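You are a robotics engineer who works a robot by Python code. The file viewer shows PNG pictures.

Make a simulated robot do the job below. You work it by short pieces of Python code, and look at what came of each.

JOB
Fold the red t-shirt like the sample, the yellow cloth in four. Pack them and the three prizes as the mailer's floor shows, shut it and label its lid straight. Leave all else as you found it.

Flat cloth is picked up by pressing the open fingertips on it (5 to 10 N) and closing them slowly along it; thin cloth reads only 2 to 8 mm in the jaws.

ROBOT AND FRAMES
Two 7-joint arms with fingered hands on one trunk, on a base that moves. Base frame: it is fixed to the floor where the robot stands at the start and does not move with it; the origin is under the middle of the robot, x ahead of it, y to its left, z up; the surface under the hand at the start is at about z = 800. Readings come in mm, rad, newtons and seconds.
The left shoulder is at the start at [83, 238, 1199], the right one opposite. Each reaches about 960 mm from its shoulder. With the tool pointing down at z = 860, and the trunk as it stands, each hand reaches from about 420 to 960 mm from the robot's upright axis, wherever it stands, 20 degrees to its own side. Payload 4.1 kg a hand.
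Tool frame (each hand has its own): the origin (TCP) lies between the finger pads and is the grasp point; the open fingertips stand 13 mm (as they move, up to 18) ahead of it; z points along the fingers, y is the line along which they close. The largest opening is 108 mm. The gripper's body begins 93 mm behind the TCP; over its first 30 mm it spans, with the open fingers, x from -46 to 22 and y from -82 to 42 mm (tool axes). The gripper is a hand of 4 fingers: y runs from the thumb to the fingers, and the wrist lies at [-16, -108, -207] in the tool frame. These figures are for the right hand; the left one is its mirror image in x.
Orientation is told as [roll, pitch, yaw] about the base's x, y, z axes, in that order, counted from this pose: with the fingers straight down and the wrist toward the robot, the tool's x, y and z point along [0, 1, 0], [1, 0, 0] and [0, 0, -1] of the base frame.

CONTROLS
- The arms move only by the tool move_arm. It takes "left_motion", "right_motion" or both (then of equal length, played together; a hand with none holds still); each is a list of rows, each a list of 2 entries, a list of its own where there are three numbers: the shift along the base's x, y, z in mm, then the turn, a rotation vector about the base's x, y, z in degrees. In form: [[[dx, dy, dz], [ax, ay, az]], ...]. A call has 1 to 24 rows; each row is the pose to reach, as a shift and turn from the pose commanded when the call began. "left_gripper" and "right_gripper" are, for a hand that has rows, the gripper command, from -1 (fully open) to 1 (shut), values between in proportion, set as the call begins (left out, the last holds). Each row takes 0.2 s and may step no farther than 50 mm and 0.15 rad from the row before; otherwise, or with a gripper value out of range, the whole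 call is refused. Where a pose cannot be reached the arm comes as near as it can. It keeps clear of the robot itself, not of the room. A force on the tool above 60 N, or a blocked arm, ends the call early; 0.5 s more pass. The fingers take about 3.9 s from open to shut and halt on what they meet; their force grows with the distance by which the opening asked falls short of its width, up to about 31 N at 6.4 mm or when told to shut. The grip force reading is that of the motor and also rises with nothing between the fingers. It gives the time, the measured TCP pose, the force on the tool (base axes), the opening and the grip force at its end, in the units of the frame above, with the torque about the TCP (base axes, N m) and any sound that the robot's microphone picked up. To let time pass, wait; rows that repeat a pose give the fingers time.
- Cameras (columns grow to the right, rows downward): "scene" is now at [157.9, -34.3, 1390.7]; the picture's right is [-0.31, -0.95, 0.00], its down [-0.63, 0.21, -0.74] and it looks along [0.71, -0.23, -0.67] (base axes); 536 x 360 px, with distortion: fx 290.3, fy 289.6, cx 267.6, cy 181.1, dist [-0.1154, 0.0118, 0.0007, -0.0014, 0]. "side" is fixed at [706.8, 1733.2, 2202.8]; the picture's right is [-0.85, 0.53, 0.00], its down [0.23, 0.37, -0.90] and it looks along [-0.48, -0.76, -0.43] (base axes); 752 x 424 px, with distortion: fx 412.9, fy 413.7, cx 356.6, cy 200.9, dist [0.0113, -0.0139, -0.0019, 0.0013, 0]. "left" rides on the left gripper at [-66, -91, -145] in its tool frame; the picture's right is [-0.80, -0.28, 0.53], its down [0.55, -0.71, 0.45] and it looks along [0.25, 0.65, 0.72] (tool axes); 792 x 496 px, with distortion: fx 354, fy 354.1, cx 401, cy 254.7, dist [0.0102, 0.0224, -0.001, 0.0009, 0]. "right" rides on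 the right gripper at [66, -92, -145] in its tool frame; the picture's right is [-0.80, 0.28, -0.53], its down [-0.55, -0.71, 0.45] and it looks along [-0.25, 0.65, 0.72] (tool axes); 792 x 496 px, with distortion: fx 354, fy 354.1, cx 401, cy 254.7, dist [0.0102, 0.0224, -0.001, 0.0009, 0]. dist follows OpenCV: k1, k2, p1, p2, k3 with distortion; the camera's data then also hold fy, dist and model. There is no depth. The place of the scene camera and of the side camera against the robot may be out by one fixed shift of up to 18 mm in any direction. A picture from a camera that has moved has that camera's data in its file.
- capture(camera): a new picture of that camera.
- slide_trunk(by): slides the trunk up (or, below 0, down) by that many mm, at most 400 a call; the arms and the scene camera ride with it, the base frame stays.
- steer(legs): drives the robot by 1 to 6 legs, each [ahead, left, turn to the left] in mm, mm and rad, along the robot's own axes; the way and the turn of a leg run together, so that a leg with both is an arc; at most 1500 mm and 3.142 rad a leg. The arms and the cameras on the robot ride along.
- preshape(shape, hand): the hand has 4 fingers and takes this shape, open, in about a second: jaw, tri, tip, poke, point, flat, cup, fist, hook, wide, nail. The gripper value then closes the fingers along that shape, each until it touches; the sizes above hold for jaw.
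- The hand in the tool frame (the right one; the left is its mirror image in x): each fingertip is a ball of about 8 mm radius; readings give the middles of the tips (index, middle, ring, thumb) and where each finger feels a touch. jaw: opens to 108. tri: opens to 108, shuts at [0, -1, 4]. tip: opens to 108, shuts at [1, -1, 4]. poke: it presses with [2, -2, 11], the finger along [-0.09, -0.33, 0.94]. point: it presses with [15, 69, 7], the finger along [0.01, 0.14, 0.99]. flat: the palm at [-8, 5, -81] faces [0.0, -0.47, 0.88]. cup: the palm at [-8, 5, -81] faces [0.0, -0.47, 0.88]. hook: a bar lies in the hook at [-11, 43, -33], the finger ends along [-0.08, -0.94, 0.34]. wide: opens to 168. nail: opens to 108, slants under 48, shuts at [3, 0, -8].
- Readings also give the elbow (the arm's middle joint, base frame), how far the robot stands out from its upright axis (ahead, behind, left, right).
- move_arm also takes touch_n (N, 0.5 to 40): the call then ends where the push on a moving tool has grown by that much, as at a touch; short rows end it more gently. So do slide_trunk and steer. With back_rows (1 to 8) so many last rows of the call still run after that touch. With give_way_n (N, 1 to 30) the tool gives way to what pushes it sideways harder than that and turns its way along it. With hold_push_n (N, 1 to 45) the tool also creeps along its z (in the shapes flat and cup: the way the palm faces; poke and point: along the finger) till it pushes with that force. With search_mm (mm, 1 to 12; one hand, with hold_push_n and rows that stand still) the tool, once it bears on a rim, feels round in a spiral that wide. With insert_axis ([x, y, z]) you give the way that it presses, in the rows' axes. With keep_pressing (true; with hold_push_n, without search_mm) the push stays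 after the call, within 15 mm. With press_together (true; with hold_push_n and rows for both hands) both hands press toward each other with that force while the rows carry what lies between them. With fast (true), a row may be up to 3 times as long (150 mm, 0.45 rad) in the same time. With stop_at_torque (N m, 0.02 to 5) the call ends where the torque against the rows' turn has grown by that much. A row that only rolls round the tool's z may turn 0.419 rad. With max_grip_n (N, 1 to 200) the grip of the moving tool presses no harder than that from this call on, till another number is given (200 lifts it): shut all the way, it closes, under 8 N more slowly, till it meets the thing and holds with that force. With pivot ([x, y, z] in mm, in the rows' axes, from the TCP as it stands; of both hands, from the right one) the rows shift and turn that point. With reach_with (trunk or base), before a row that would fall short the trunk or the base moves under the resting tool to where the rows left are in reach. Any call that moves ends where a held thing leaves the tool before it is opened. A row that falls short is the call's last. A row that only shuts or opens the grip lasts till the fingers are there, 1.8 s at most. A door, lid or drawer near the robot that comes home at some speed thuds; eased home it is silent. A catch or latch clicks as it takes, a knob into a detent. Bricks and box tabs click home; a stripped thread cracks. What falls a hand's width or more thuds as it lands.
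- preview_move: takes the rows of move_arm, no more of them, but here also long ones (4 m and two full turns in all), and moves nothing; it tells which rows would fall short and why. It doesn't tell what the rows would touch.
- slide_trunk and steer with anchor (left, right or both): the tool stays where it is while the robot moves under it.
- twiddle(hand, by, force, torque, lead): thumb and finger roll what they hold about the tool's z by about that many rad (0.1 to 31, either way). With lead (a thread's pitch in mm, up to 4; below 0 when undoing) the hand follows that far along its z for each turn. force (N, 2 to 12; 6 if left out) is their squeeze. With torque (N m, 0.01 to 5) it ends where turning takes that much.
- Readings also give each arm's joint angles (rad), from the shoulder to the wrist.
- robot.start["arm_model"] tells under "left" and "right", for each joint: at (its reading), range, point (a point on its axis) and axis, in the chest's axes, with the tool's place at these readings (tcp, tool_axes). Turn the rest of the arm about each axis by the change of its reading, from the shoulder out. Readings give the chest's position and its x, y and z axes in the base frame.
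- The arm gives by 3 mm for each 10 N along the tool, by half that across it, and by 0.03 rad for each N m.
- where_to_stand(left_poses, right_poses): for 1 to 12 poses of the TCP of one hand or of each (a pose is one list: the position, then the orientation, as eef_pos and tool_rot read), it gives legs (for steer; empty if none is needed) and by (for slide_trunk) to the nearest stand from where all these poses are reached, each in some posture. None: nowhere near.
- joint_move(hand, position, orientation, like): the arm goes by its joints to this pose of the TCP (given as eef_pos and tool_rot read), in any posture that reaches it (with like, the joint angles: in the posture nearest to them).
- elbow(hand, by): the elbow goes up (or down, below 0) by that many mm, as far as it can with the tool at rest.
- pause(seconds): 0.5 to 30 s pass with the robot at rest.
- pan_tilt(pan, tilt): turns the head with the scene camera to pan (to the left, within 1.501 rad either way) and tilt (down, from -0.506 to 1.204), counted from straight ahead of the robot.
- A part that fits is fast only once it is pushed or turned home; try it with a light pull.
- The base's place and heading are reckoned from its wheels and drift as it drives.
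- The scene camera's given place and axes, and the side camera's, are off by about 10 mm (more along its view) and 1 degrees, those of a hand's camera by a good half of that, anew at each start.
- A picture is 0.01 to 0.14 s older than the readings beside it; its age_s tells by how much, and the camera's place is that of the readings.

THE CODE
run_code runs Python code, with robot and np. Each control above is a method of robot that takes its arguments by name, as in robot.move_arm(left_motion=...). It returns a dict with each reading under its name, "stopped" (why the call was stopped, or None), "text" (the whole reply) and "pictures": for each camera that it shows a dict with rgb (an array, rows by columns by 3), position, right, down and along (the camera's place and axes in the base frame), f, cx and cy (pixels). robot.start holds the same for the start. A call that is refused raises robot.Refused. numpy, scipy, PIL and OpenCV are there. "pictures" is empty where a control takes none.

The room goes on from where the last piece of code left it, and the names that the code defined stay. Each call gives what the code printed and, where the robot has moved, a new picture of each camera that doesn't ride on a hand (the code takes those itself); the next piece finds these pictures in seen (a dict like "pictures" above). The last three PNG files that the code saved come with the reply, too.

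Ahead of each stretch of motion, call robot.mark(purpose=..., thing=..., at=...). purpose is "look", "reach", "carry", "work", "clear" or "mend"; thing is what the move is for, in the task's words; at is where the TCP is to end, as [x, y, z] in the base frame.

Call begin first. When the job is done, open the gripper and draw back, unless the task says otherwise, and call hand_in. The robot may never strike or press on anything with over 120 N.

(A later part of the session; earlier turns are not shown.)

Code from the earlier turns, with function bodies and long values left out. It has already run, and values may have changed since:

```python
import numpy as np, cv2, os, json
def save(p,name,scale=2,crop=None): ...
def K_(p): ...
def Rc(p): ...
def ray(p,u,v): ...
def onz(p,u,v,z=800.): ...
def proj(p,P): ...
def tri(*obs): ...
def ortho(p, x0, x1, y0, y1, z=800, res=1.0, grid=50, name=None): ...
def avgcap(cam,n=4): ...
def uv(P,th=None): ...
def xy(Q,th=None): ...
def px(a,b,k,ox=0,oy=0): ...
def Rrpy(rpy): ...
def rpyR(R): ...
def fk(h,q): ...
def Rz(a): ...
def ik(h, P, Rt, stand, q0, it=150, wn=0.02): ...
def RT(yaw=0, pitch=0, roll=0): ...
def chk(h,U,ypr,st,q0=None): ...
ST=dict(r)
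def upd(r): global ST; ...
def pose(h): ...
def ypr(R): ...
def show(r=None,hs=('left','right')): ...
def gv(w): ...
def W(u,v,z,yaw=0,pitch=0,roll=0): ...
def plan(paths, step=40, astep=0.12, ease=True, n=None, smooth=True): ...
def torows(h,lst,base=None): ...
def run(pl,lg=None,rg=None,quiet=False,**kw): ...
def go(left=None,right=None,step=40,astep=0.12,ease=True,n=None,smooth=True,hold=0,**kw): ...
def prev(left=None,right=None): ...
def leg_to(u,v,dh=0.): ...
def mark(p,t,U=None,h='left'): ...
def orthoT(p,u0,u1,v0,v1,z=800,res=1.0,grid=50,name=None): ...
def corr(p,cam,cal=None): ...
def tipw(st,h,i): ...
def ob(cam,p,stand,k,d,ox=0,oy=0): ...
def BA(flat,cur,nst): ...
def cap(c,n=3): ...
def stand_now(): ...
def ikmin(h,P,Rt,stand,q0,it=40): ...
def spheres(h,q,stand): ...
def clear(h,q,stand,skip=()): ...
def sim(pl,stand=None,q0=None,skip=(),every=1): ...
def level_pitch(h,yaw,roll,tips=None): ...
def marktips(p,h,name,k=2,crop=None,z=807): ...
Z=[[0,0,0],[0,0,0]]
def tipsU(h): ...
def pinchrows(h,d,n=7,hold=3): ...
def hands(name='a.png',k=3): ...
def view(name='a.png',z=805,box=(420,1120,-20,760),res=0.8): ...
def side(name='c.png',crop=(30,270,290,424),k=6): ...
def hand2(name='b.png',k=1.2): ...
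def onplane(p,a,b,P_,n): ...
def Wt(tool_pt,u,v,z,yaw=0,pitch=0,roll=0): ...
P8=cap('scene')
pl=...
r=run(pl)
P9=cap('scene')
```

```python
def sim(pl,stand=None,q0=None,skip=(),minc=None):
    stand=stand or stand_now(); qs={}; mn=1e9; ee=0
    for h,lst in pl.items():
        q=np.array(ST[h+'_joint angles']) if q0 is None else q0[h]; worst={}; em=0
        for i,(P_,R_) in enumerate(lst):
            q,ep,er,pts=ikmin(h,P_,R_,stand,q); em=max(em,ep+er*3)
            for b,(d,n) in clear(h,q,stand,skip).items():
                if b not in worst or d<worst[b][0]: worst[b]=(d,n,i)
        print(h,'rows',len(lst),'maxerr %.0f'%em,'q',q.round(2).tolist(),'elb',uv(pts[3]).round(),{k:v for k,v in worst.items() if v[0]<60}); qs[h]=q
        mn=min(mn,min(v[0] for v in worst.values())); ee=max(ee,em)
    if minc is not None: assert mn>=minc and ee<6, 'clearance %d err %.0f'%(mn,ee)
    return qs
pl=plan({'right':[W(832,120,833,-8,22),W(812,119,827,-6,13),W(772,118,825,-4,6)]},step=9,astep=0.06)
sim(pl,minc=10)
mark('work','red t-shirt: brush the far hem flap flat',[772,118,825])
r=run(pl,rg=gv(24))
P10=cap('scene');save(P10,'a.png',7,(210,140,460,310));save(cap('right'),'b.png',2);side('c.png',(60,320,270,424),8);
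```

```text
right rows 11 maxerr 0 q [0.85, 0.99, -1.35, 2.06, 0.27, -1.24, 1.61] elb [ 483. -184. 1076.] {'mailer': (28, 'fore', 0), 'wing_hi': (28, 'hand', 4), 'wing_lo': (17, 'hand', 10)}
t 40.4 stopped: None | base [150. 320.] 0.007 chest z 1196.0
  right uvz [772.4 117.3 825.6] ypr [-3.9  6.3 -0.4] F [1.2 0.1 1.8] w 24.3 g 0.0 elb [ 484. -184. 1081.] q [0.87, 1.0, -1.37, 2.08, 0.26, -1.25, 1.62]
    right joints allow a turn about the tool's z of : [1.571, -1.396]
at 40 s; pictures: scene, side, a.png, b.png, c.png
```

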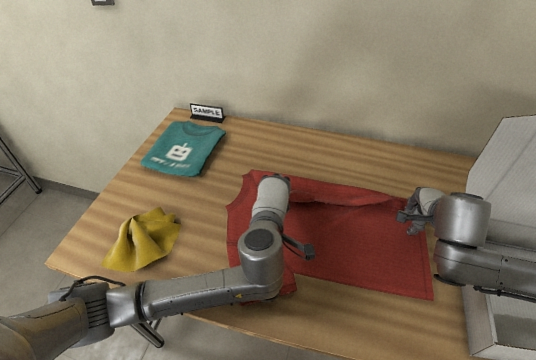

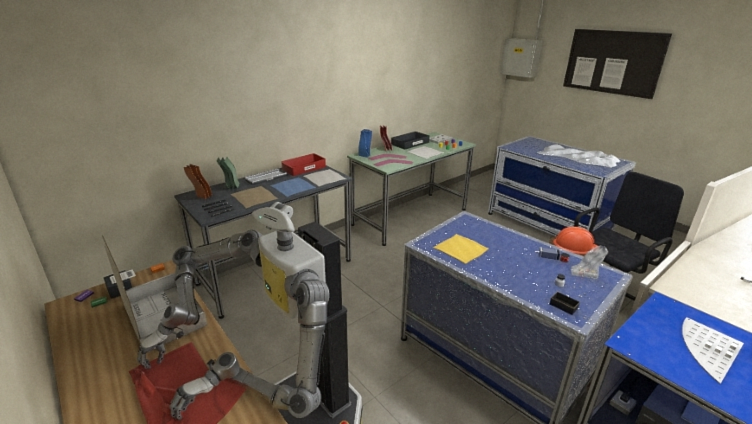

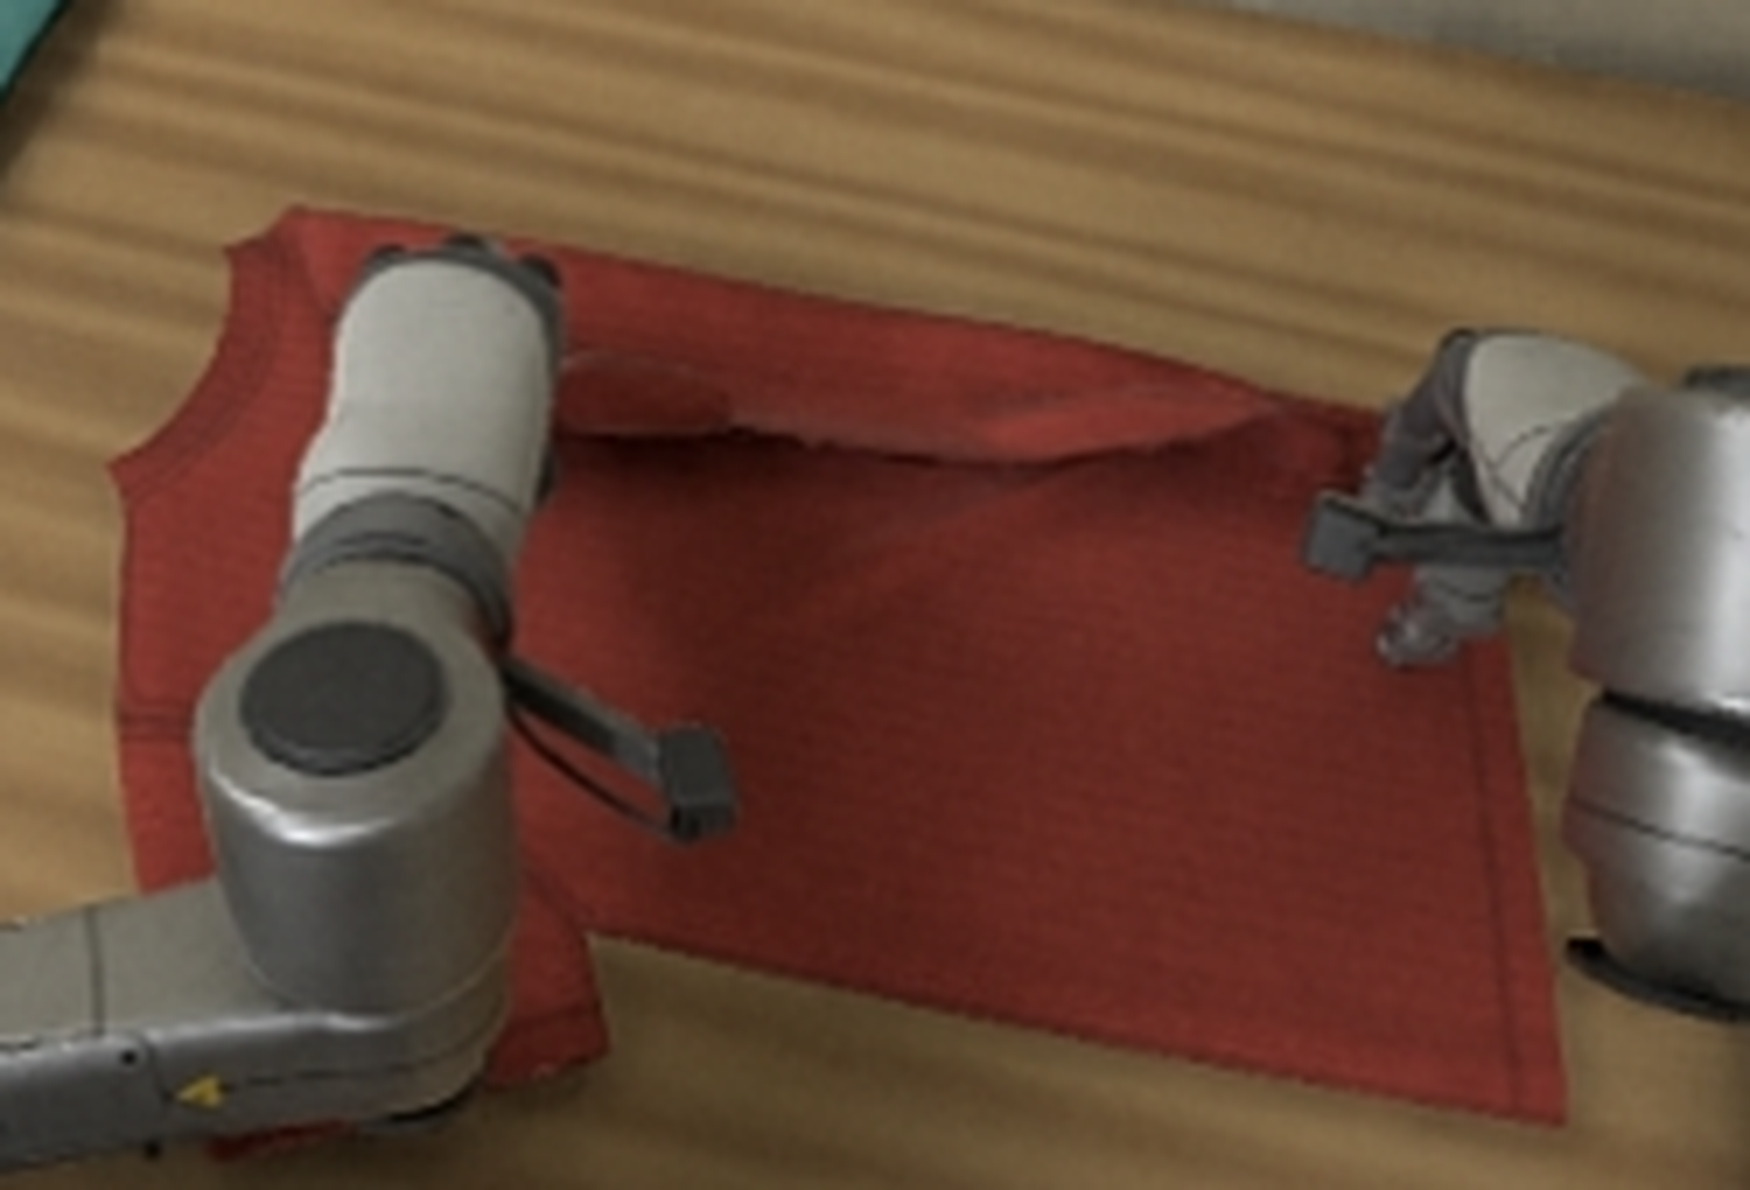

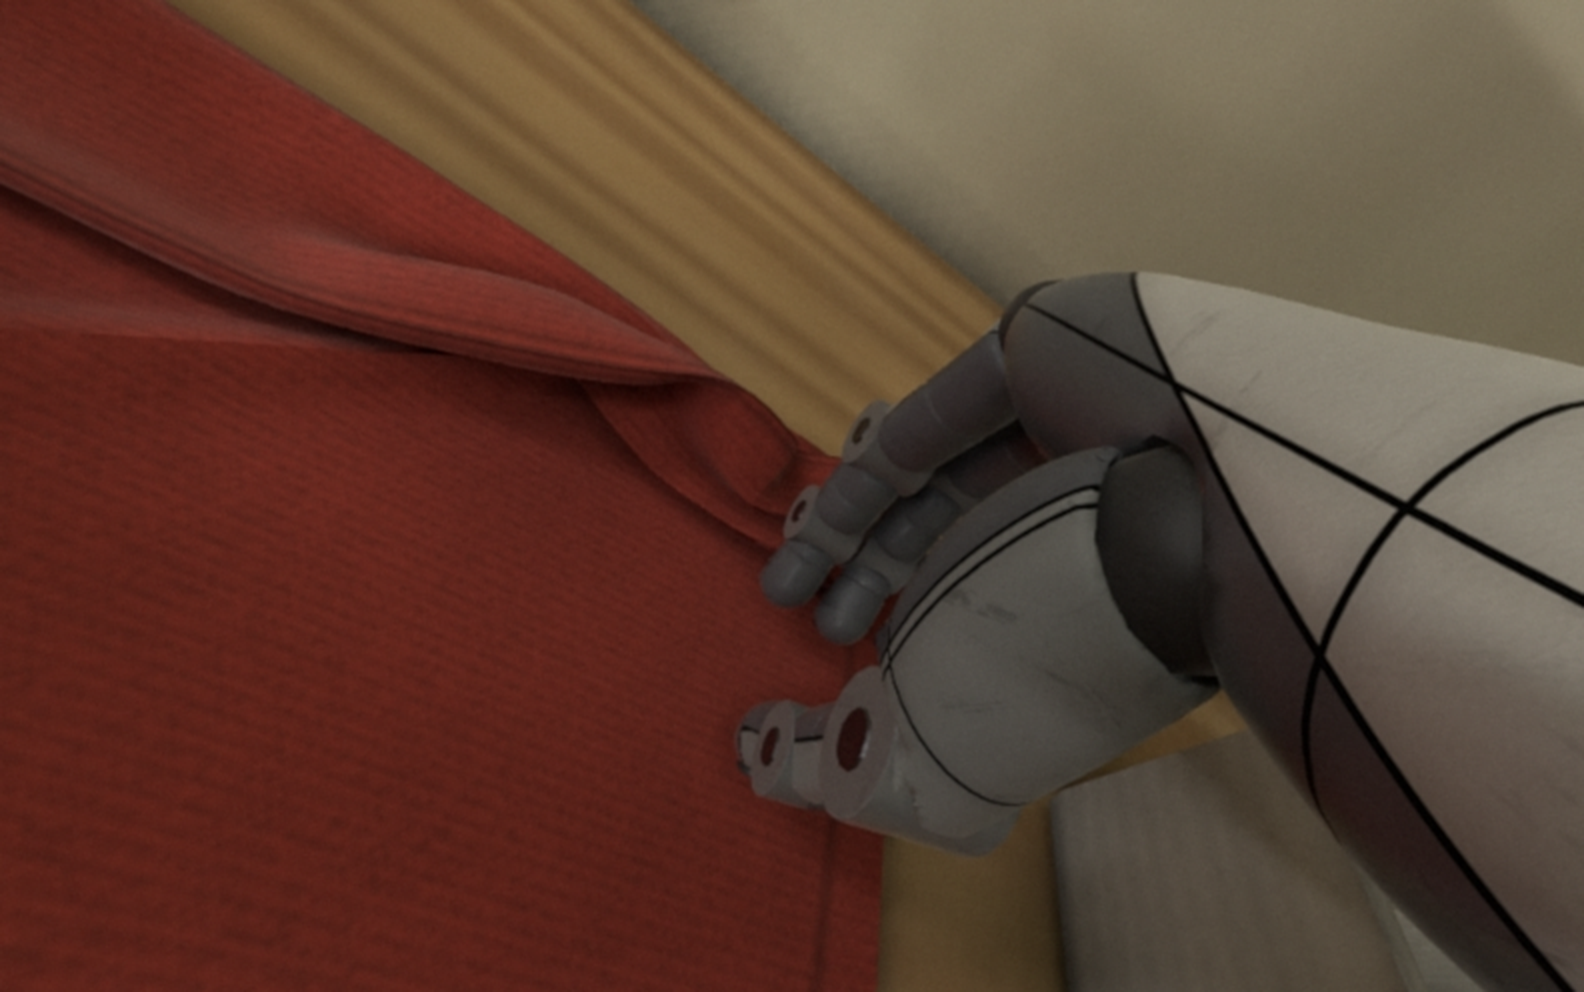

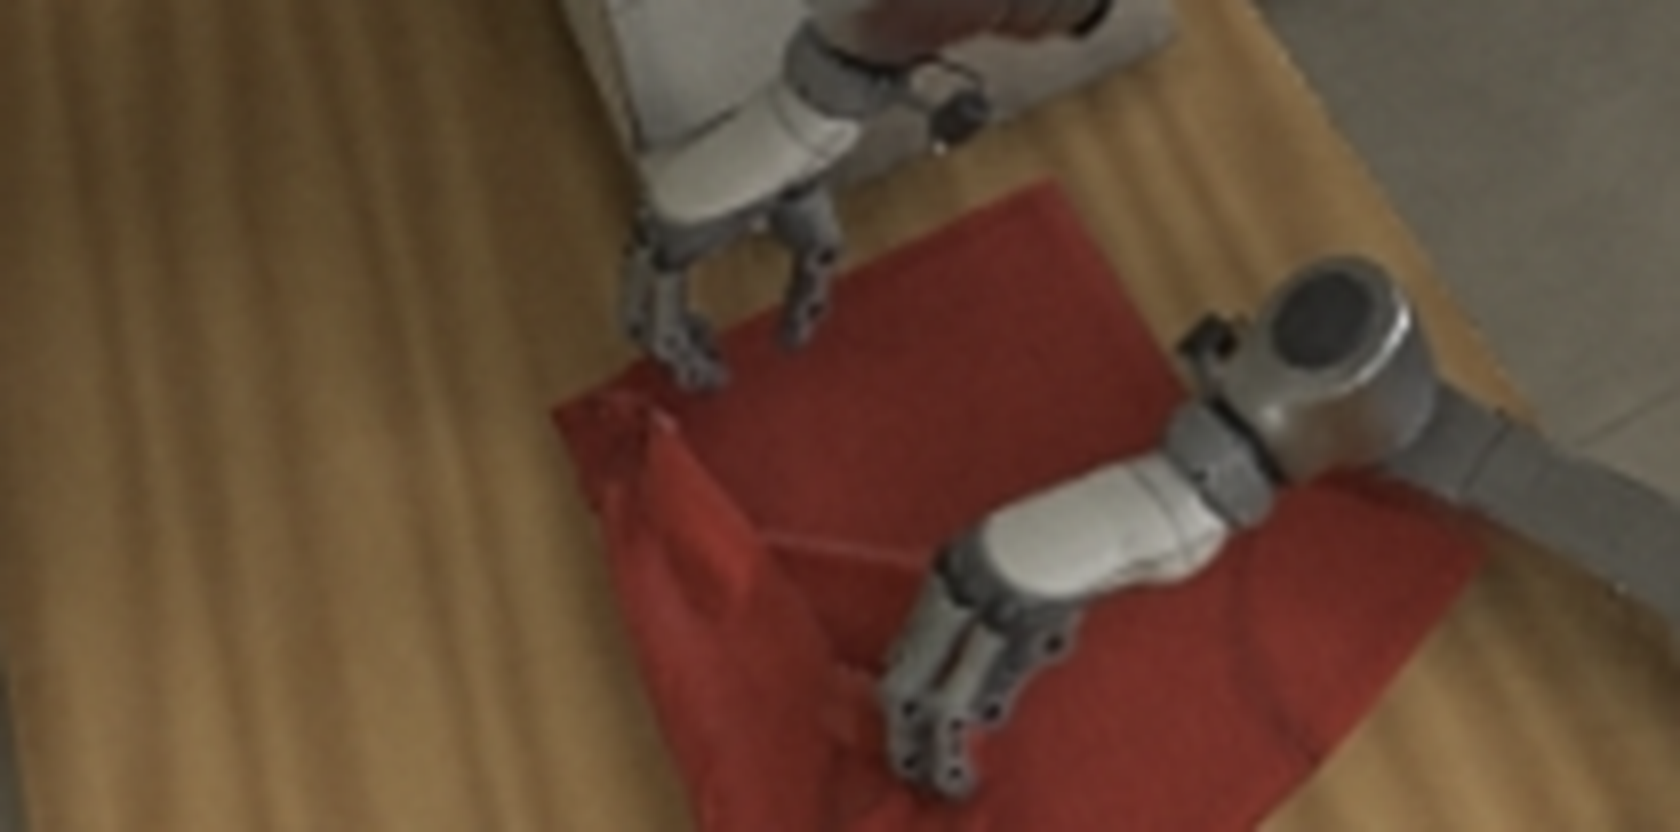

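```python
pl=plan({'left':[W(760,434,836,7,32),W(735,434,832,5,20),W(690,434,831,2,9),W(660,440,875,0,2)]},step=14,astep=0.075)
sim(pl,minc=2)
mark('work','red t-shirt: brush the far sleeve flat',[660,440,875])
r=run(pl,lg=gv(26))
P11=cap('scene');save(P11,'a.png',7,(210,140,460,310));L11=cap('left');save(L11,'b.png',2)
R11=cap('right');orthoT(R11,740,920,40,300,812,0.2,25,'c.png');
```

```text
left rows 14 maxerr 0 q [0.43, 0.47, -0.81, 2.33, 0.08, -1.85, 1.03] elb [406. 700. 889.] {'table': (9, 'fore', 0)}
t 44.2 stopped: None | base [150. 320.] 0.007 chest z 1196.0
  left uvz [660.8 439.9 874.5] ypr [0.2 2.3 0.3] F [-0.3  2.2  1.3] w 27.4 g 0.1 elb [407. 702. 888.] q [0.43, 0.47, -0.82, 2.34, 0.06, -1.86, 1.03]
    left joints allow a turn about the tool's z of : [4.887, -0.175]
at 44 s; pictures: scene, side, a.png, b.png, c.png
```

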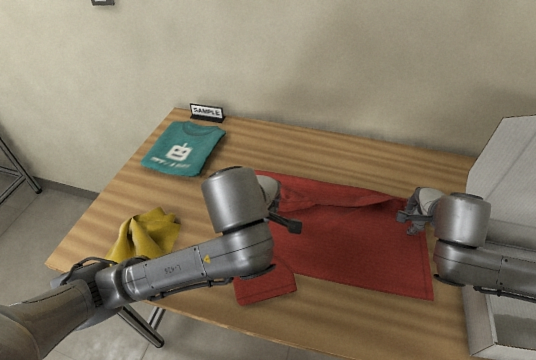

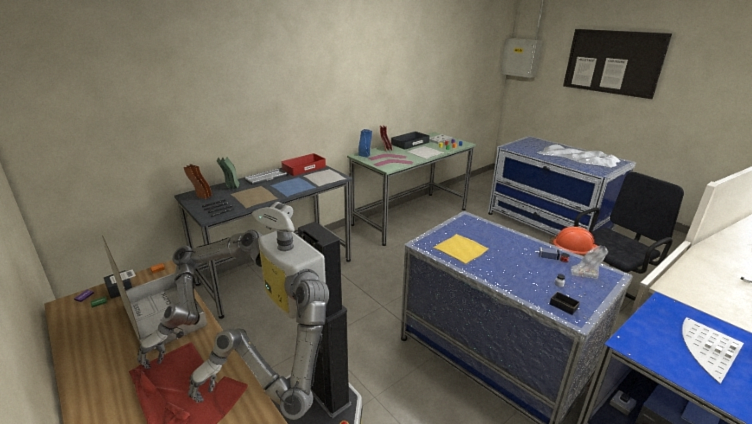

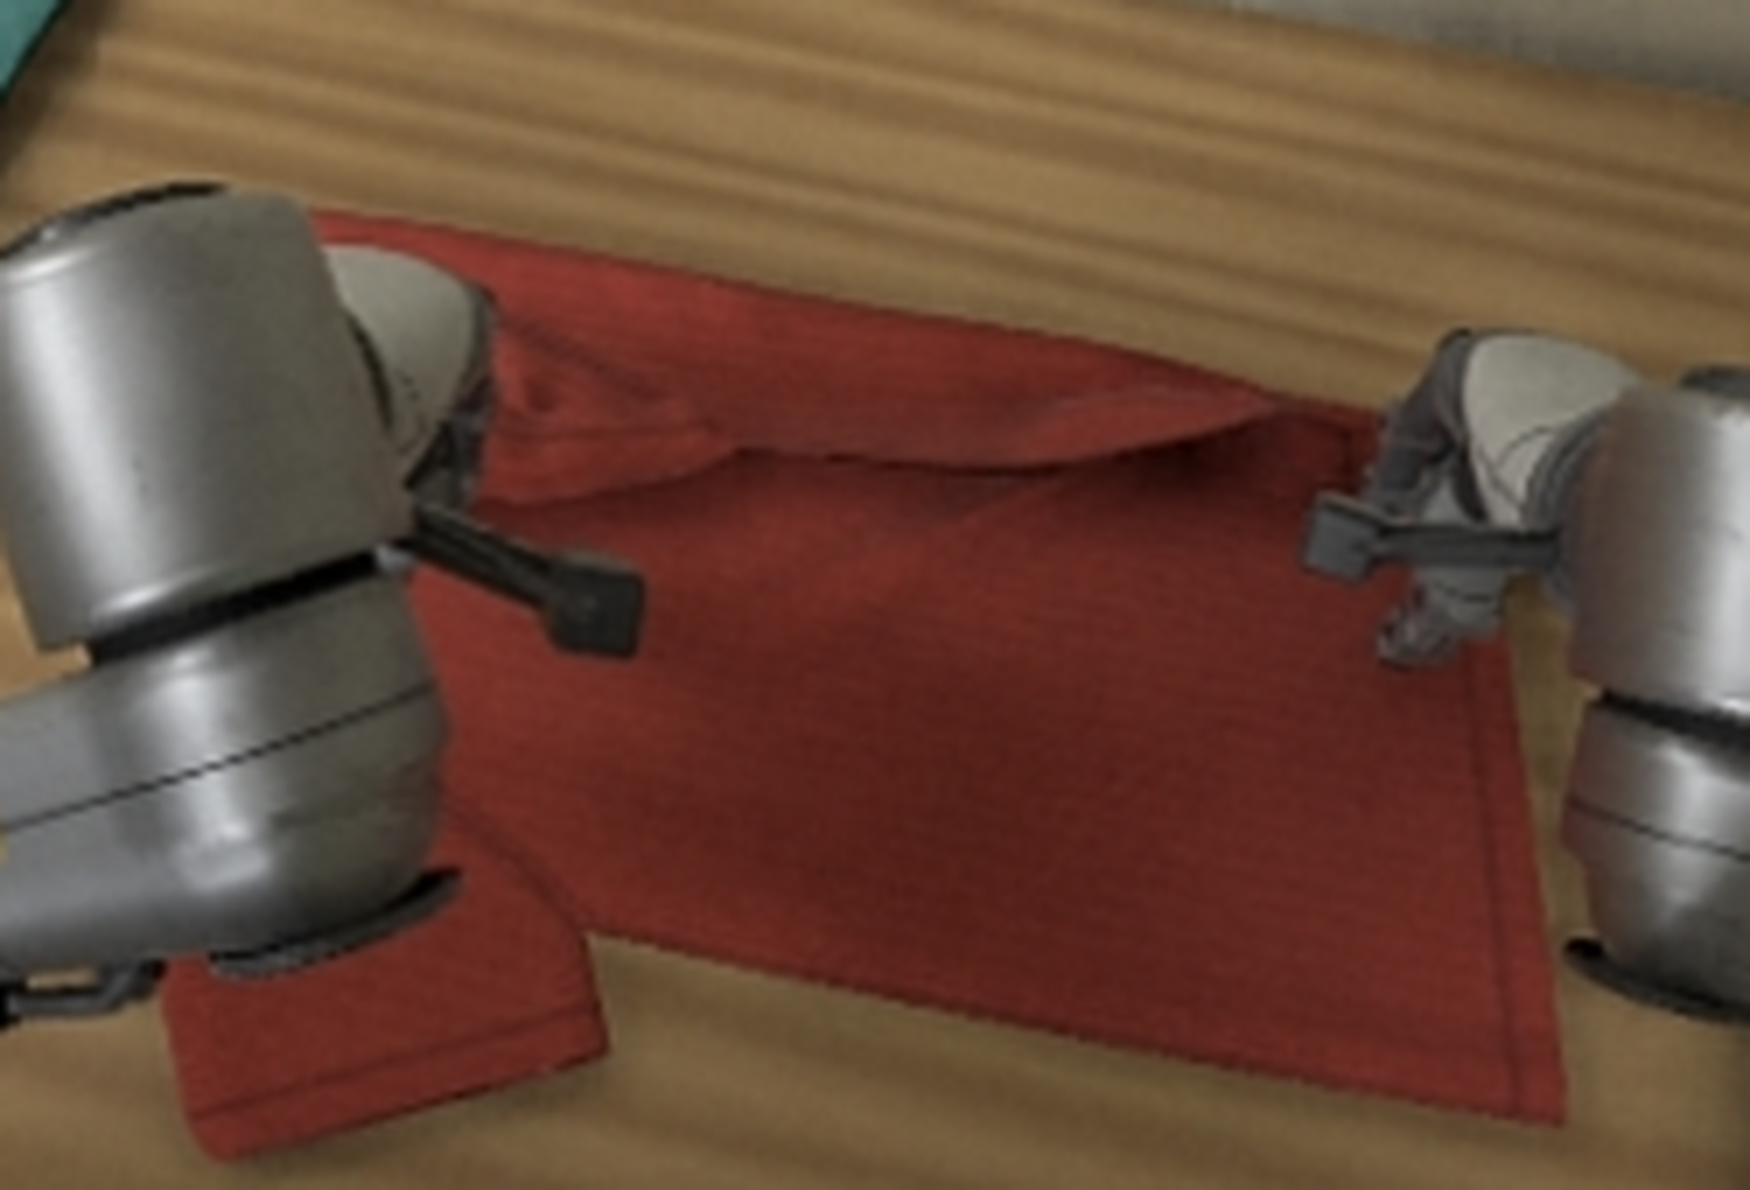

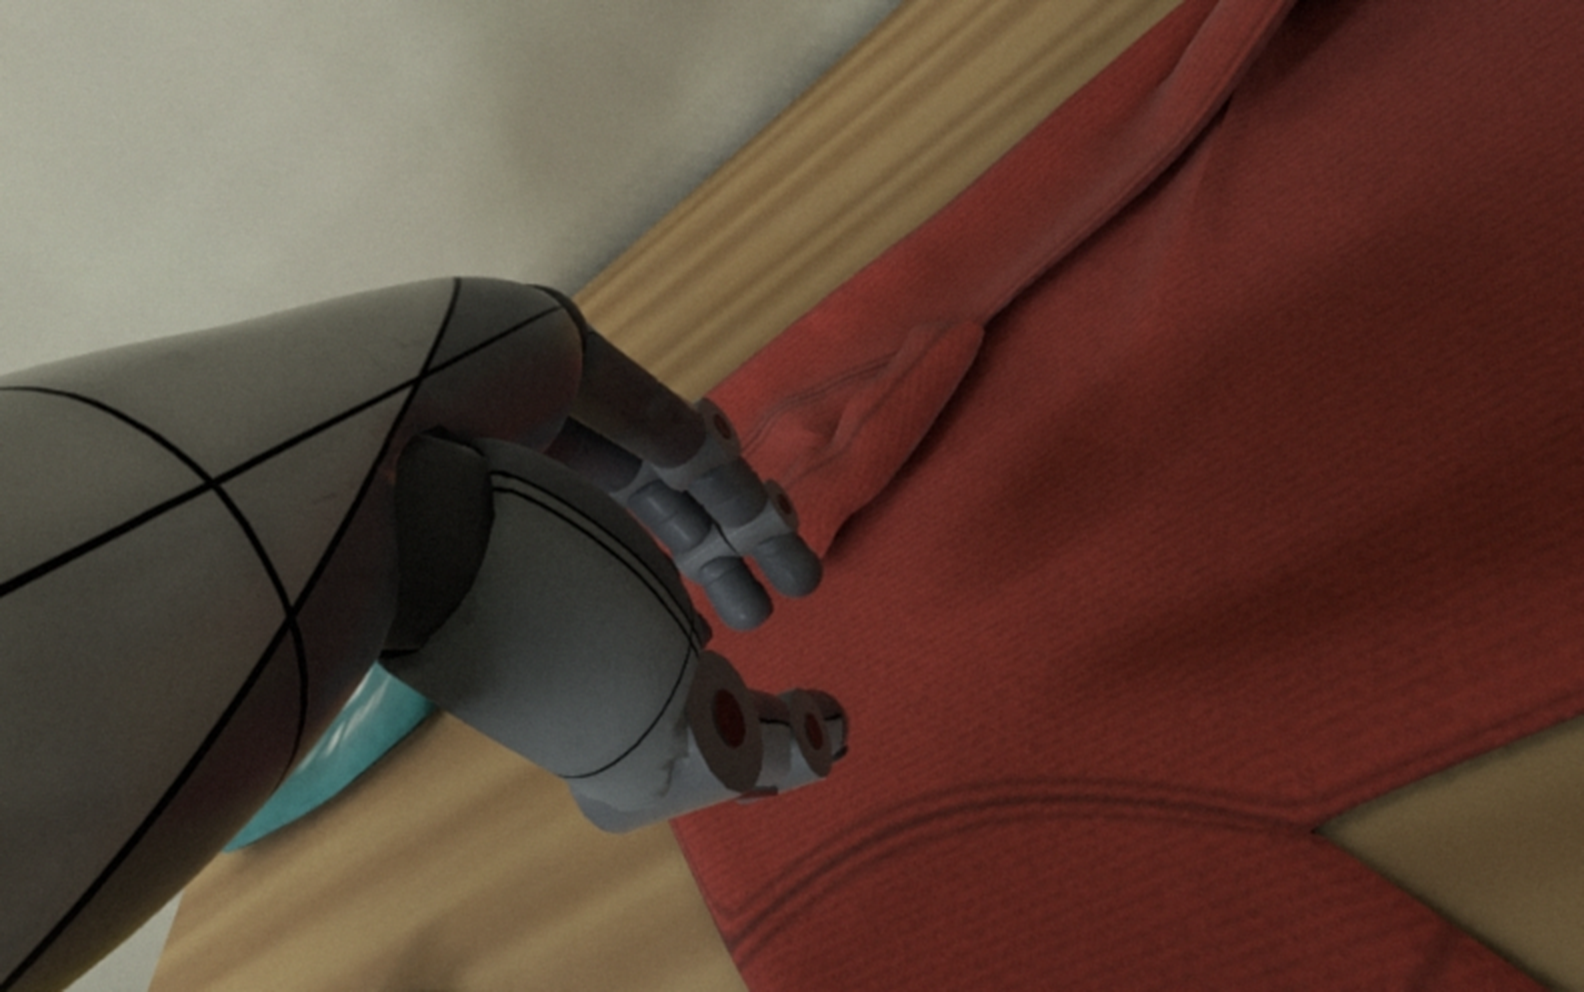

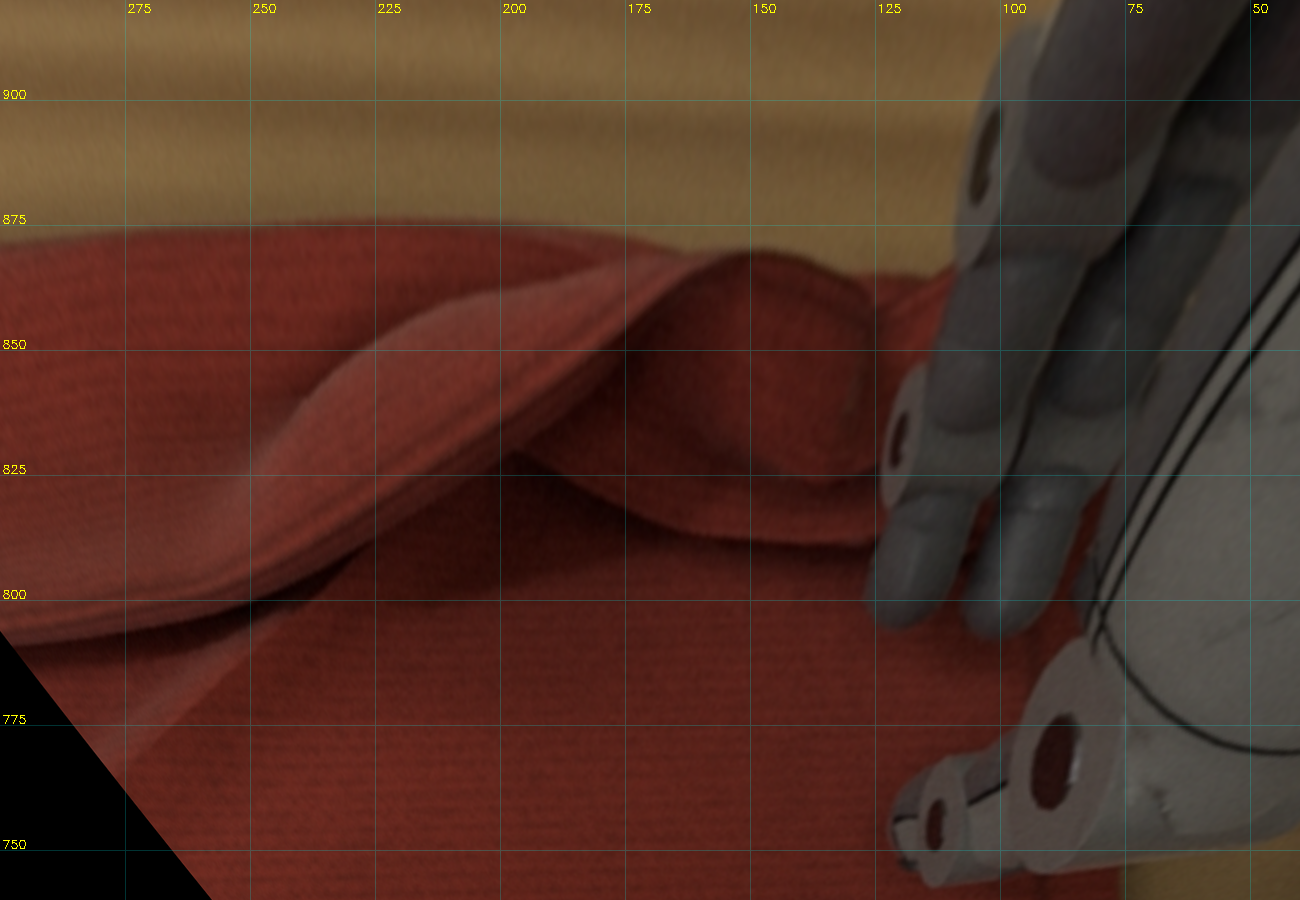

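```python
def curve3d(pA,ptsA,pB,ptsB,zs=np.arange(800,900,0.5)):
    B=np.array(ptsB,float); t=np.r_[0,np.cumsum(np.linalg.norm(np.diff(B,axis=0),axis=1))]; tt=np.linspace(0,t[-1],400)
    Bd=np.stack([np.interp(tt,t,B[:,k]) for k in range(2)],1)
    for a in ptsA:
        X=np.array([onz(pA,*a,z) for z in zs]); d=np.linalg.norm(proj(pB,X)[:,None]-Bd[None],axis=2).min(1); i=d.argmin()
        print(uv(X[i]),'res %.1f'%d[i])
def o2p(p,u,v,z): return tuple(proj(p,xy([u,v,z]))[0])
A=[o2p(R11,u,v,812) for u,v in ((791,298),(800,248),(812,224),(830,197),(850,175),(866,160),(869,150),(864,135))]
B=[px(a,b,7,210,140) for a,b in ((740,452),(850,458),(950,468),(1050,465),(1130,450),(1200,428),(1275,405),(1320,412),(1350,430))]
curve3d(R11,A,P11,B)
S11=cap('side');save(S11,'a.png',14,(115,345,205,424))
```

```text
[790.2 297.3 813. ] res 0.0
[809.9 252.9 800.5] res 0.0
[813.4 224.4 810.5] res 0.0
[826.8 196.8 815. ] res 0.0
[832.4 176.2 826.5] res 0.1
[831.  164.9 838.5] res 0.0
[826.  158.2 844. ] res 0.1
[830.  144.3 838. ] res 0.1
at 44 s; pictures: a.png
```

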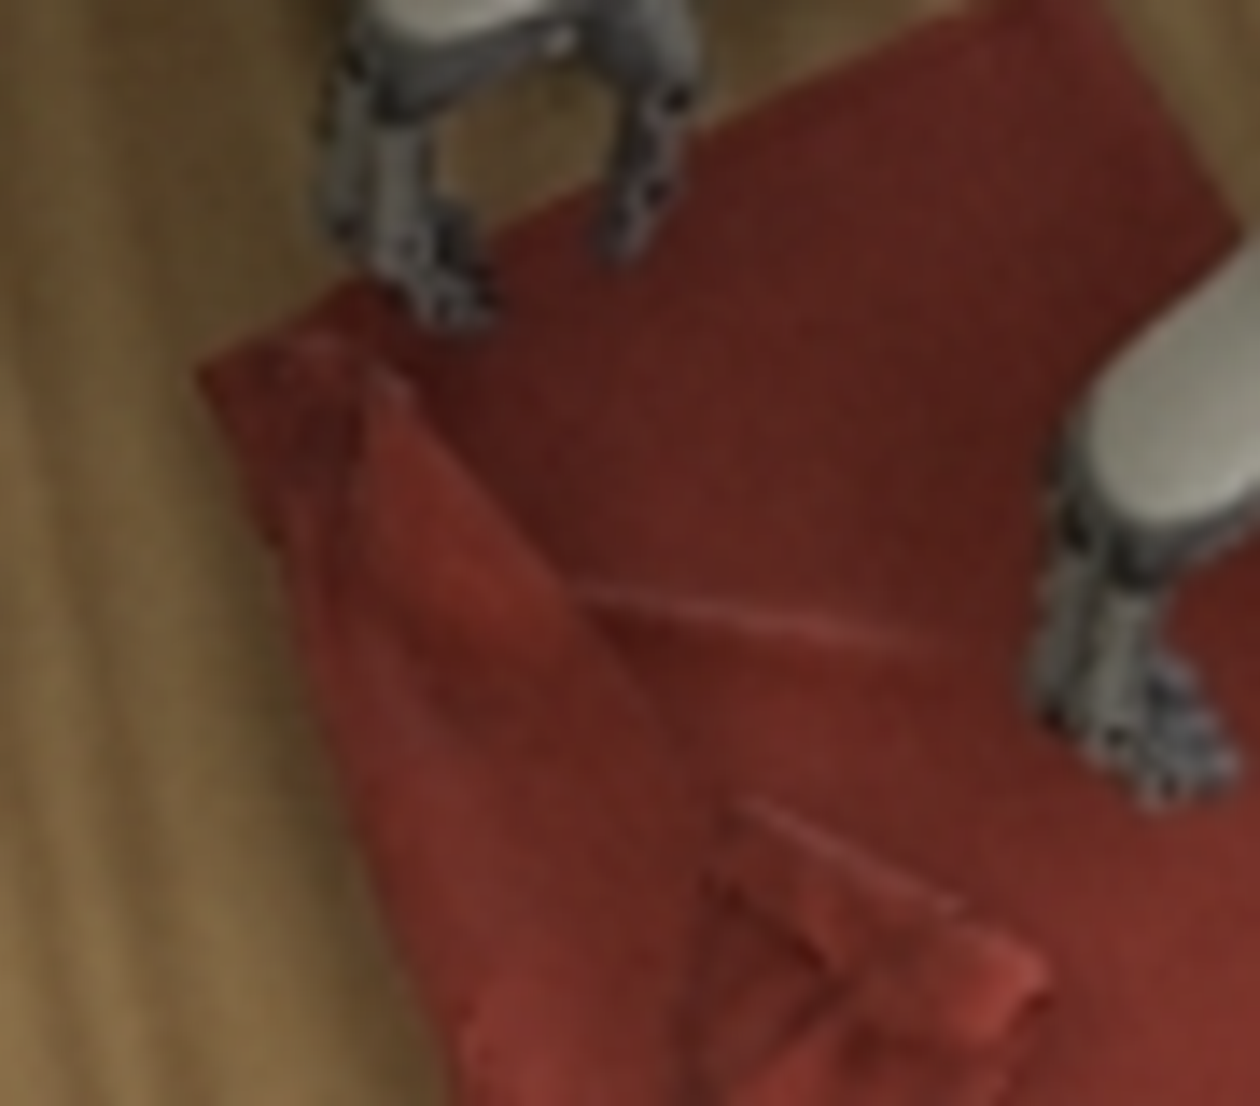

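```python
B=[px(a,b,14,115,345) for a,b in ((680,760),(620,660),(565,580),(490,490),(420,405),(375,365),(330,340),(280,345))]
curve3d(R11,A,S11,B)
print('side check fingertip',proj(S11,tipw(ST,'right',3))[0],px(620,248,14,115,345), proj(S11,tipw(ST,'left',0))[0],px(1225,765,14,115,345))
print(uv(onz(S11,*px(197,368,14,115,345),810)))
```

```text
[787.4 294.6 816.5] res 0.0
[793.5 244.8 819.5] res 0.0
[799.2 220.5 825.5] res 0.0
[806.4 195.5 834. ] res 0.1
[811.8 177.6 843.5] res 0.0
[816.4 167.  849.5] res 0.1
[818.6 159.6 849.5] res 0.1
[821.5 146.7 844.5] res 0.0
side check fingertip [158.  362.1] (158.82142857142856, 362.25) [197.6 395.1] (202.03571428571428, 399.17857142857144)
[860.9  80.3 810. ]
at 44 s; pictures: none, as the robot has not moved
```

```python
pl=plan({'right':[W(790,140,875,-6,5),W(845,178,872,-8,5),W(858,175,833,-8,5),W(822,158,827,-8,5),W(808,128,822,-6,4),W(803,104,821,-6,4),W(770,112,862,0,3)]},step=20)
sim(pl,minc=4)
mark('mend','red t-shirt: lay the standing far edge flat',[803,104,821])
r=run(pl,rg=gv(4))
P12=cap('scene');save(P12,'a.png',7,(210,140,460,310))
R12=cap('right');orthoT(R12,740,920,40,300,812,0.2,25,'b.png');save(cap('side'),'c.png',14,(115,345,205,424))
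```

```text
right rows 19 maxerr 0 q [0.94, 1.07, -1.34, 2.12, 0.44, -1.2, 1.52] elb [ 485. -197. 1115.] {'mailer': (57, 'hand', 14), 'lid': (56, 'hand', 14), 'wing_hi': (4, 'hand', 17), 'wing_lo': (4, 'hand', 14)}
t 48.4 stopped: None | base [150. 320.] 0.007 chest z 1195.5
  right uvz [769.9 112.4 862. ] ypr [-0.1  2.8  0.2] F [ 1.2 -0.7 -1.1] w 4.4 g 0.1 elb [ 485. -198. 1119.] q [0.95, 1.08, -1.35, 2.14, 0.44, -1.2, 1.53]
    right joints allow a turn about the tool's z of : [1.571, -1.047]
at 48 s; pictures: scene, side, a.png, b.png, c.png
```

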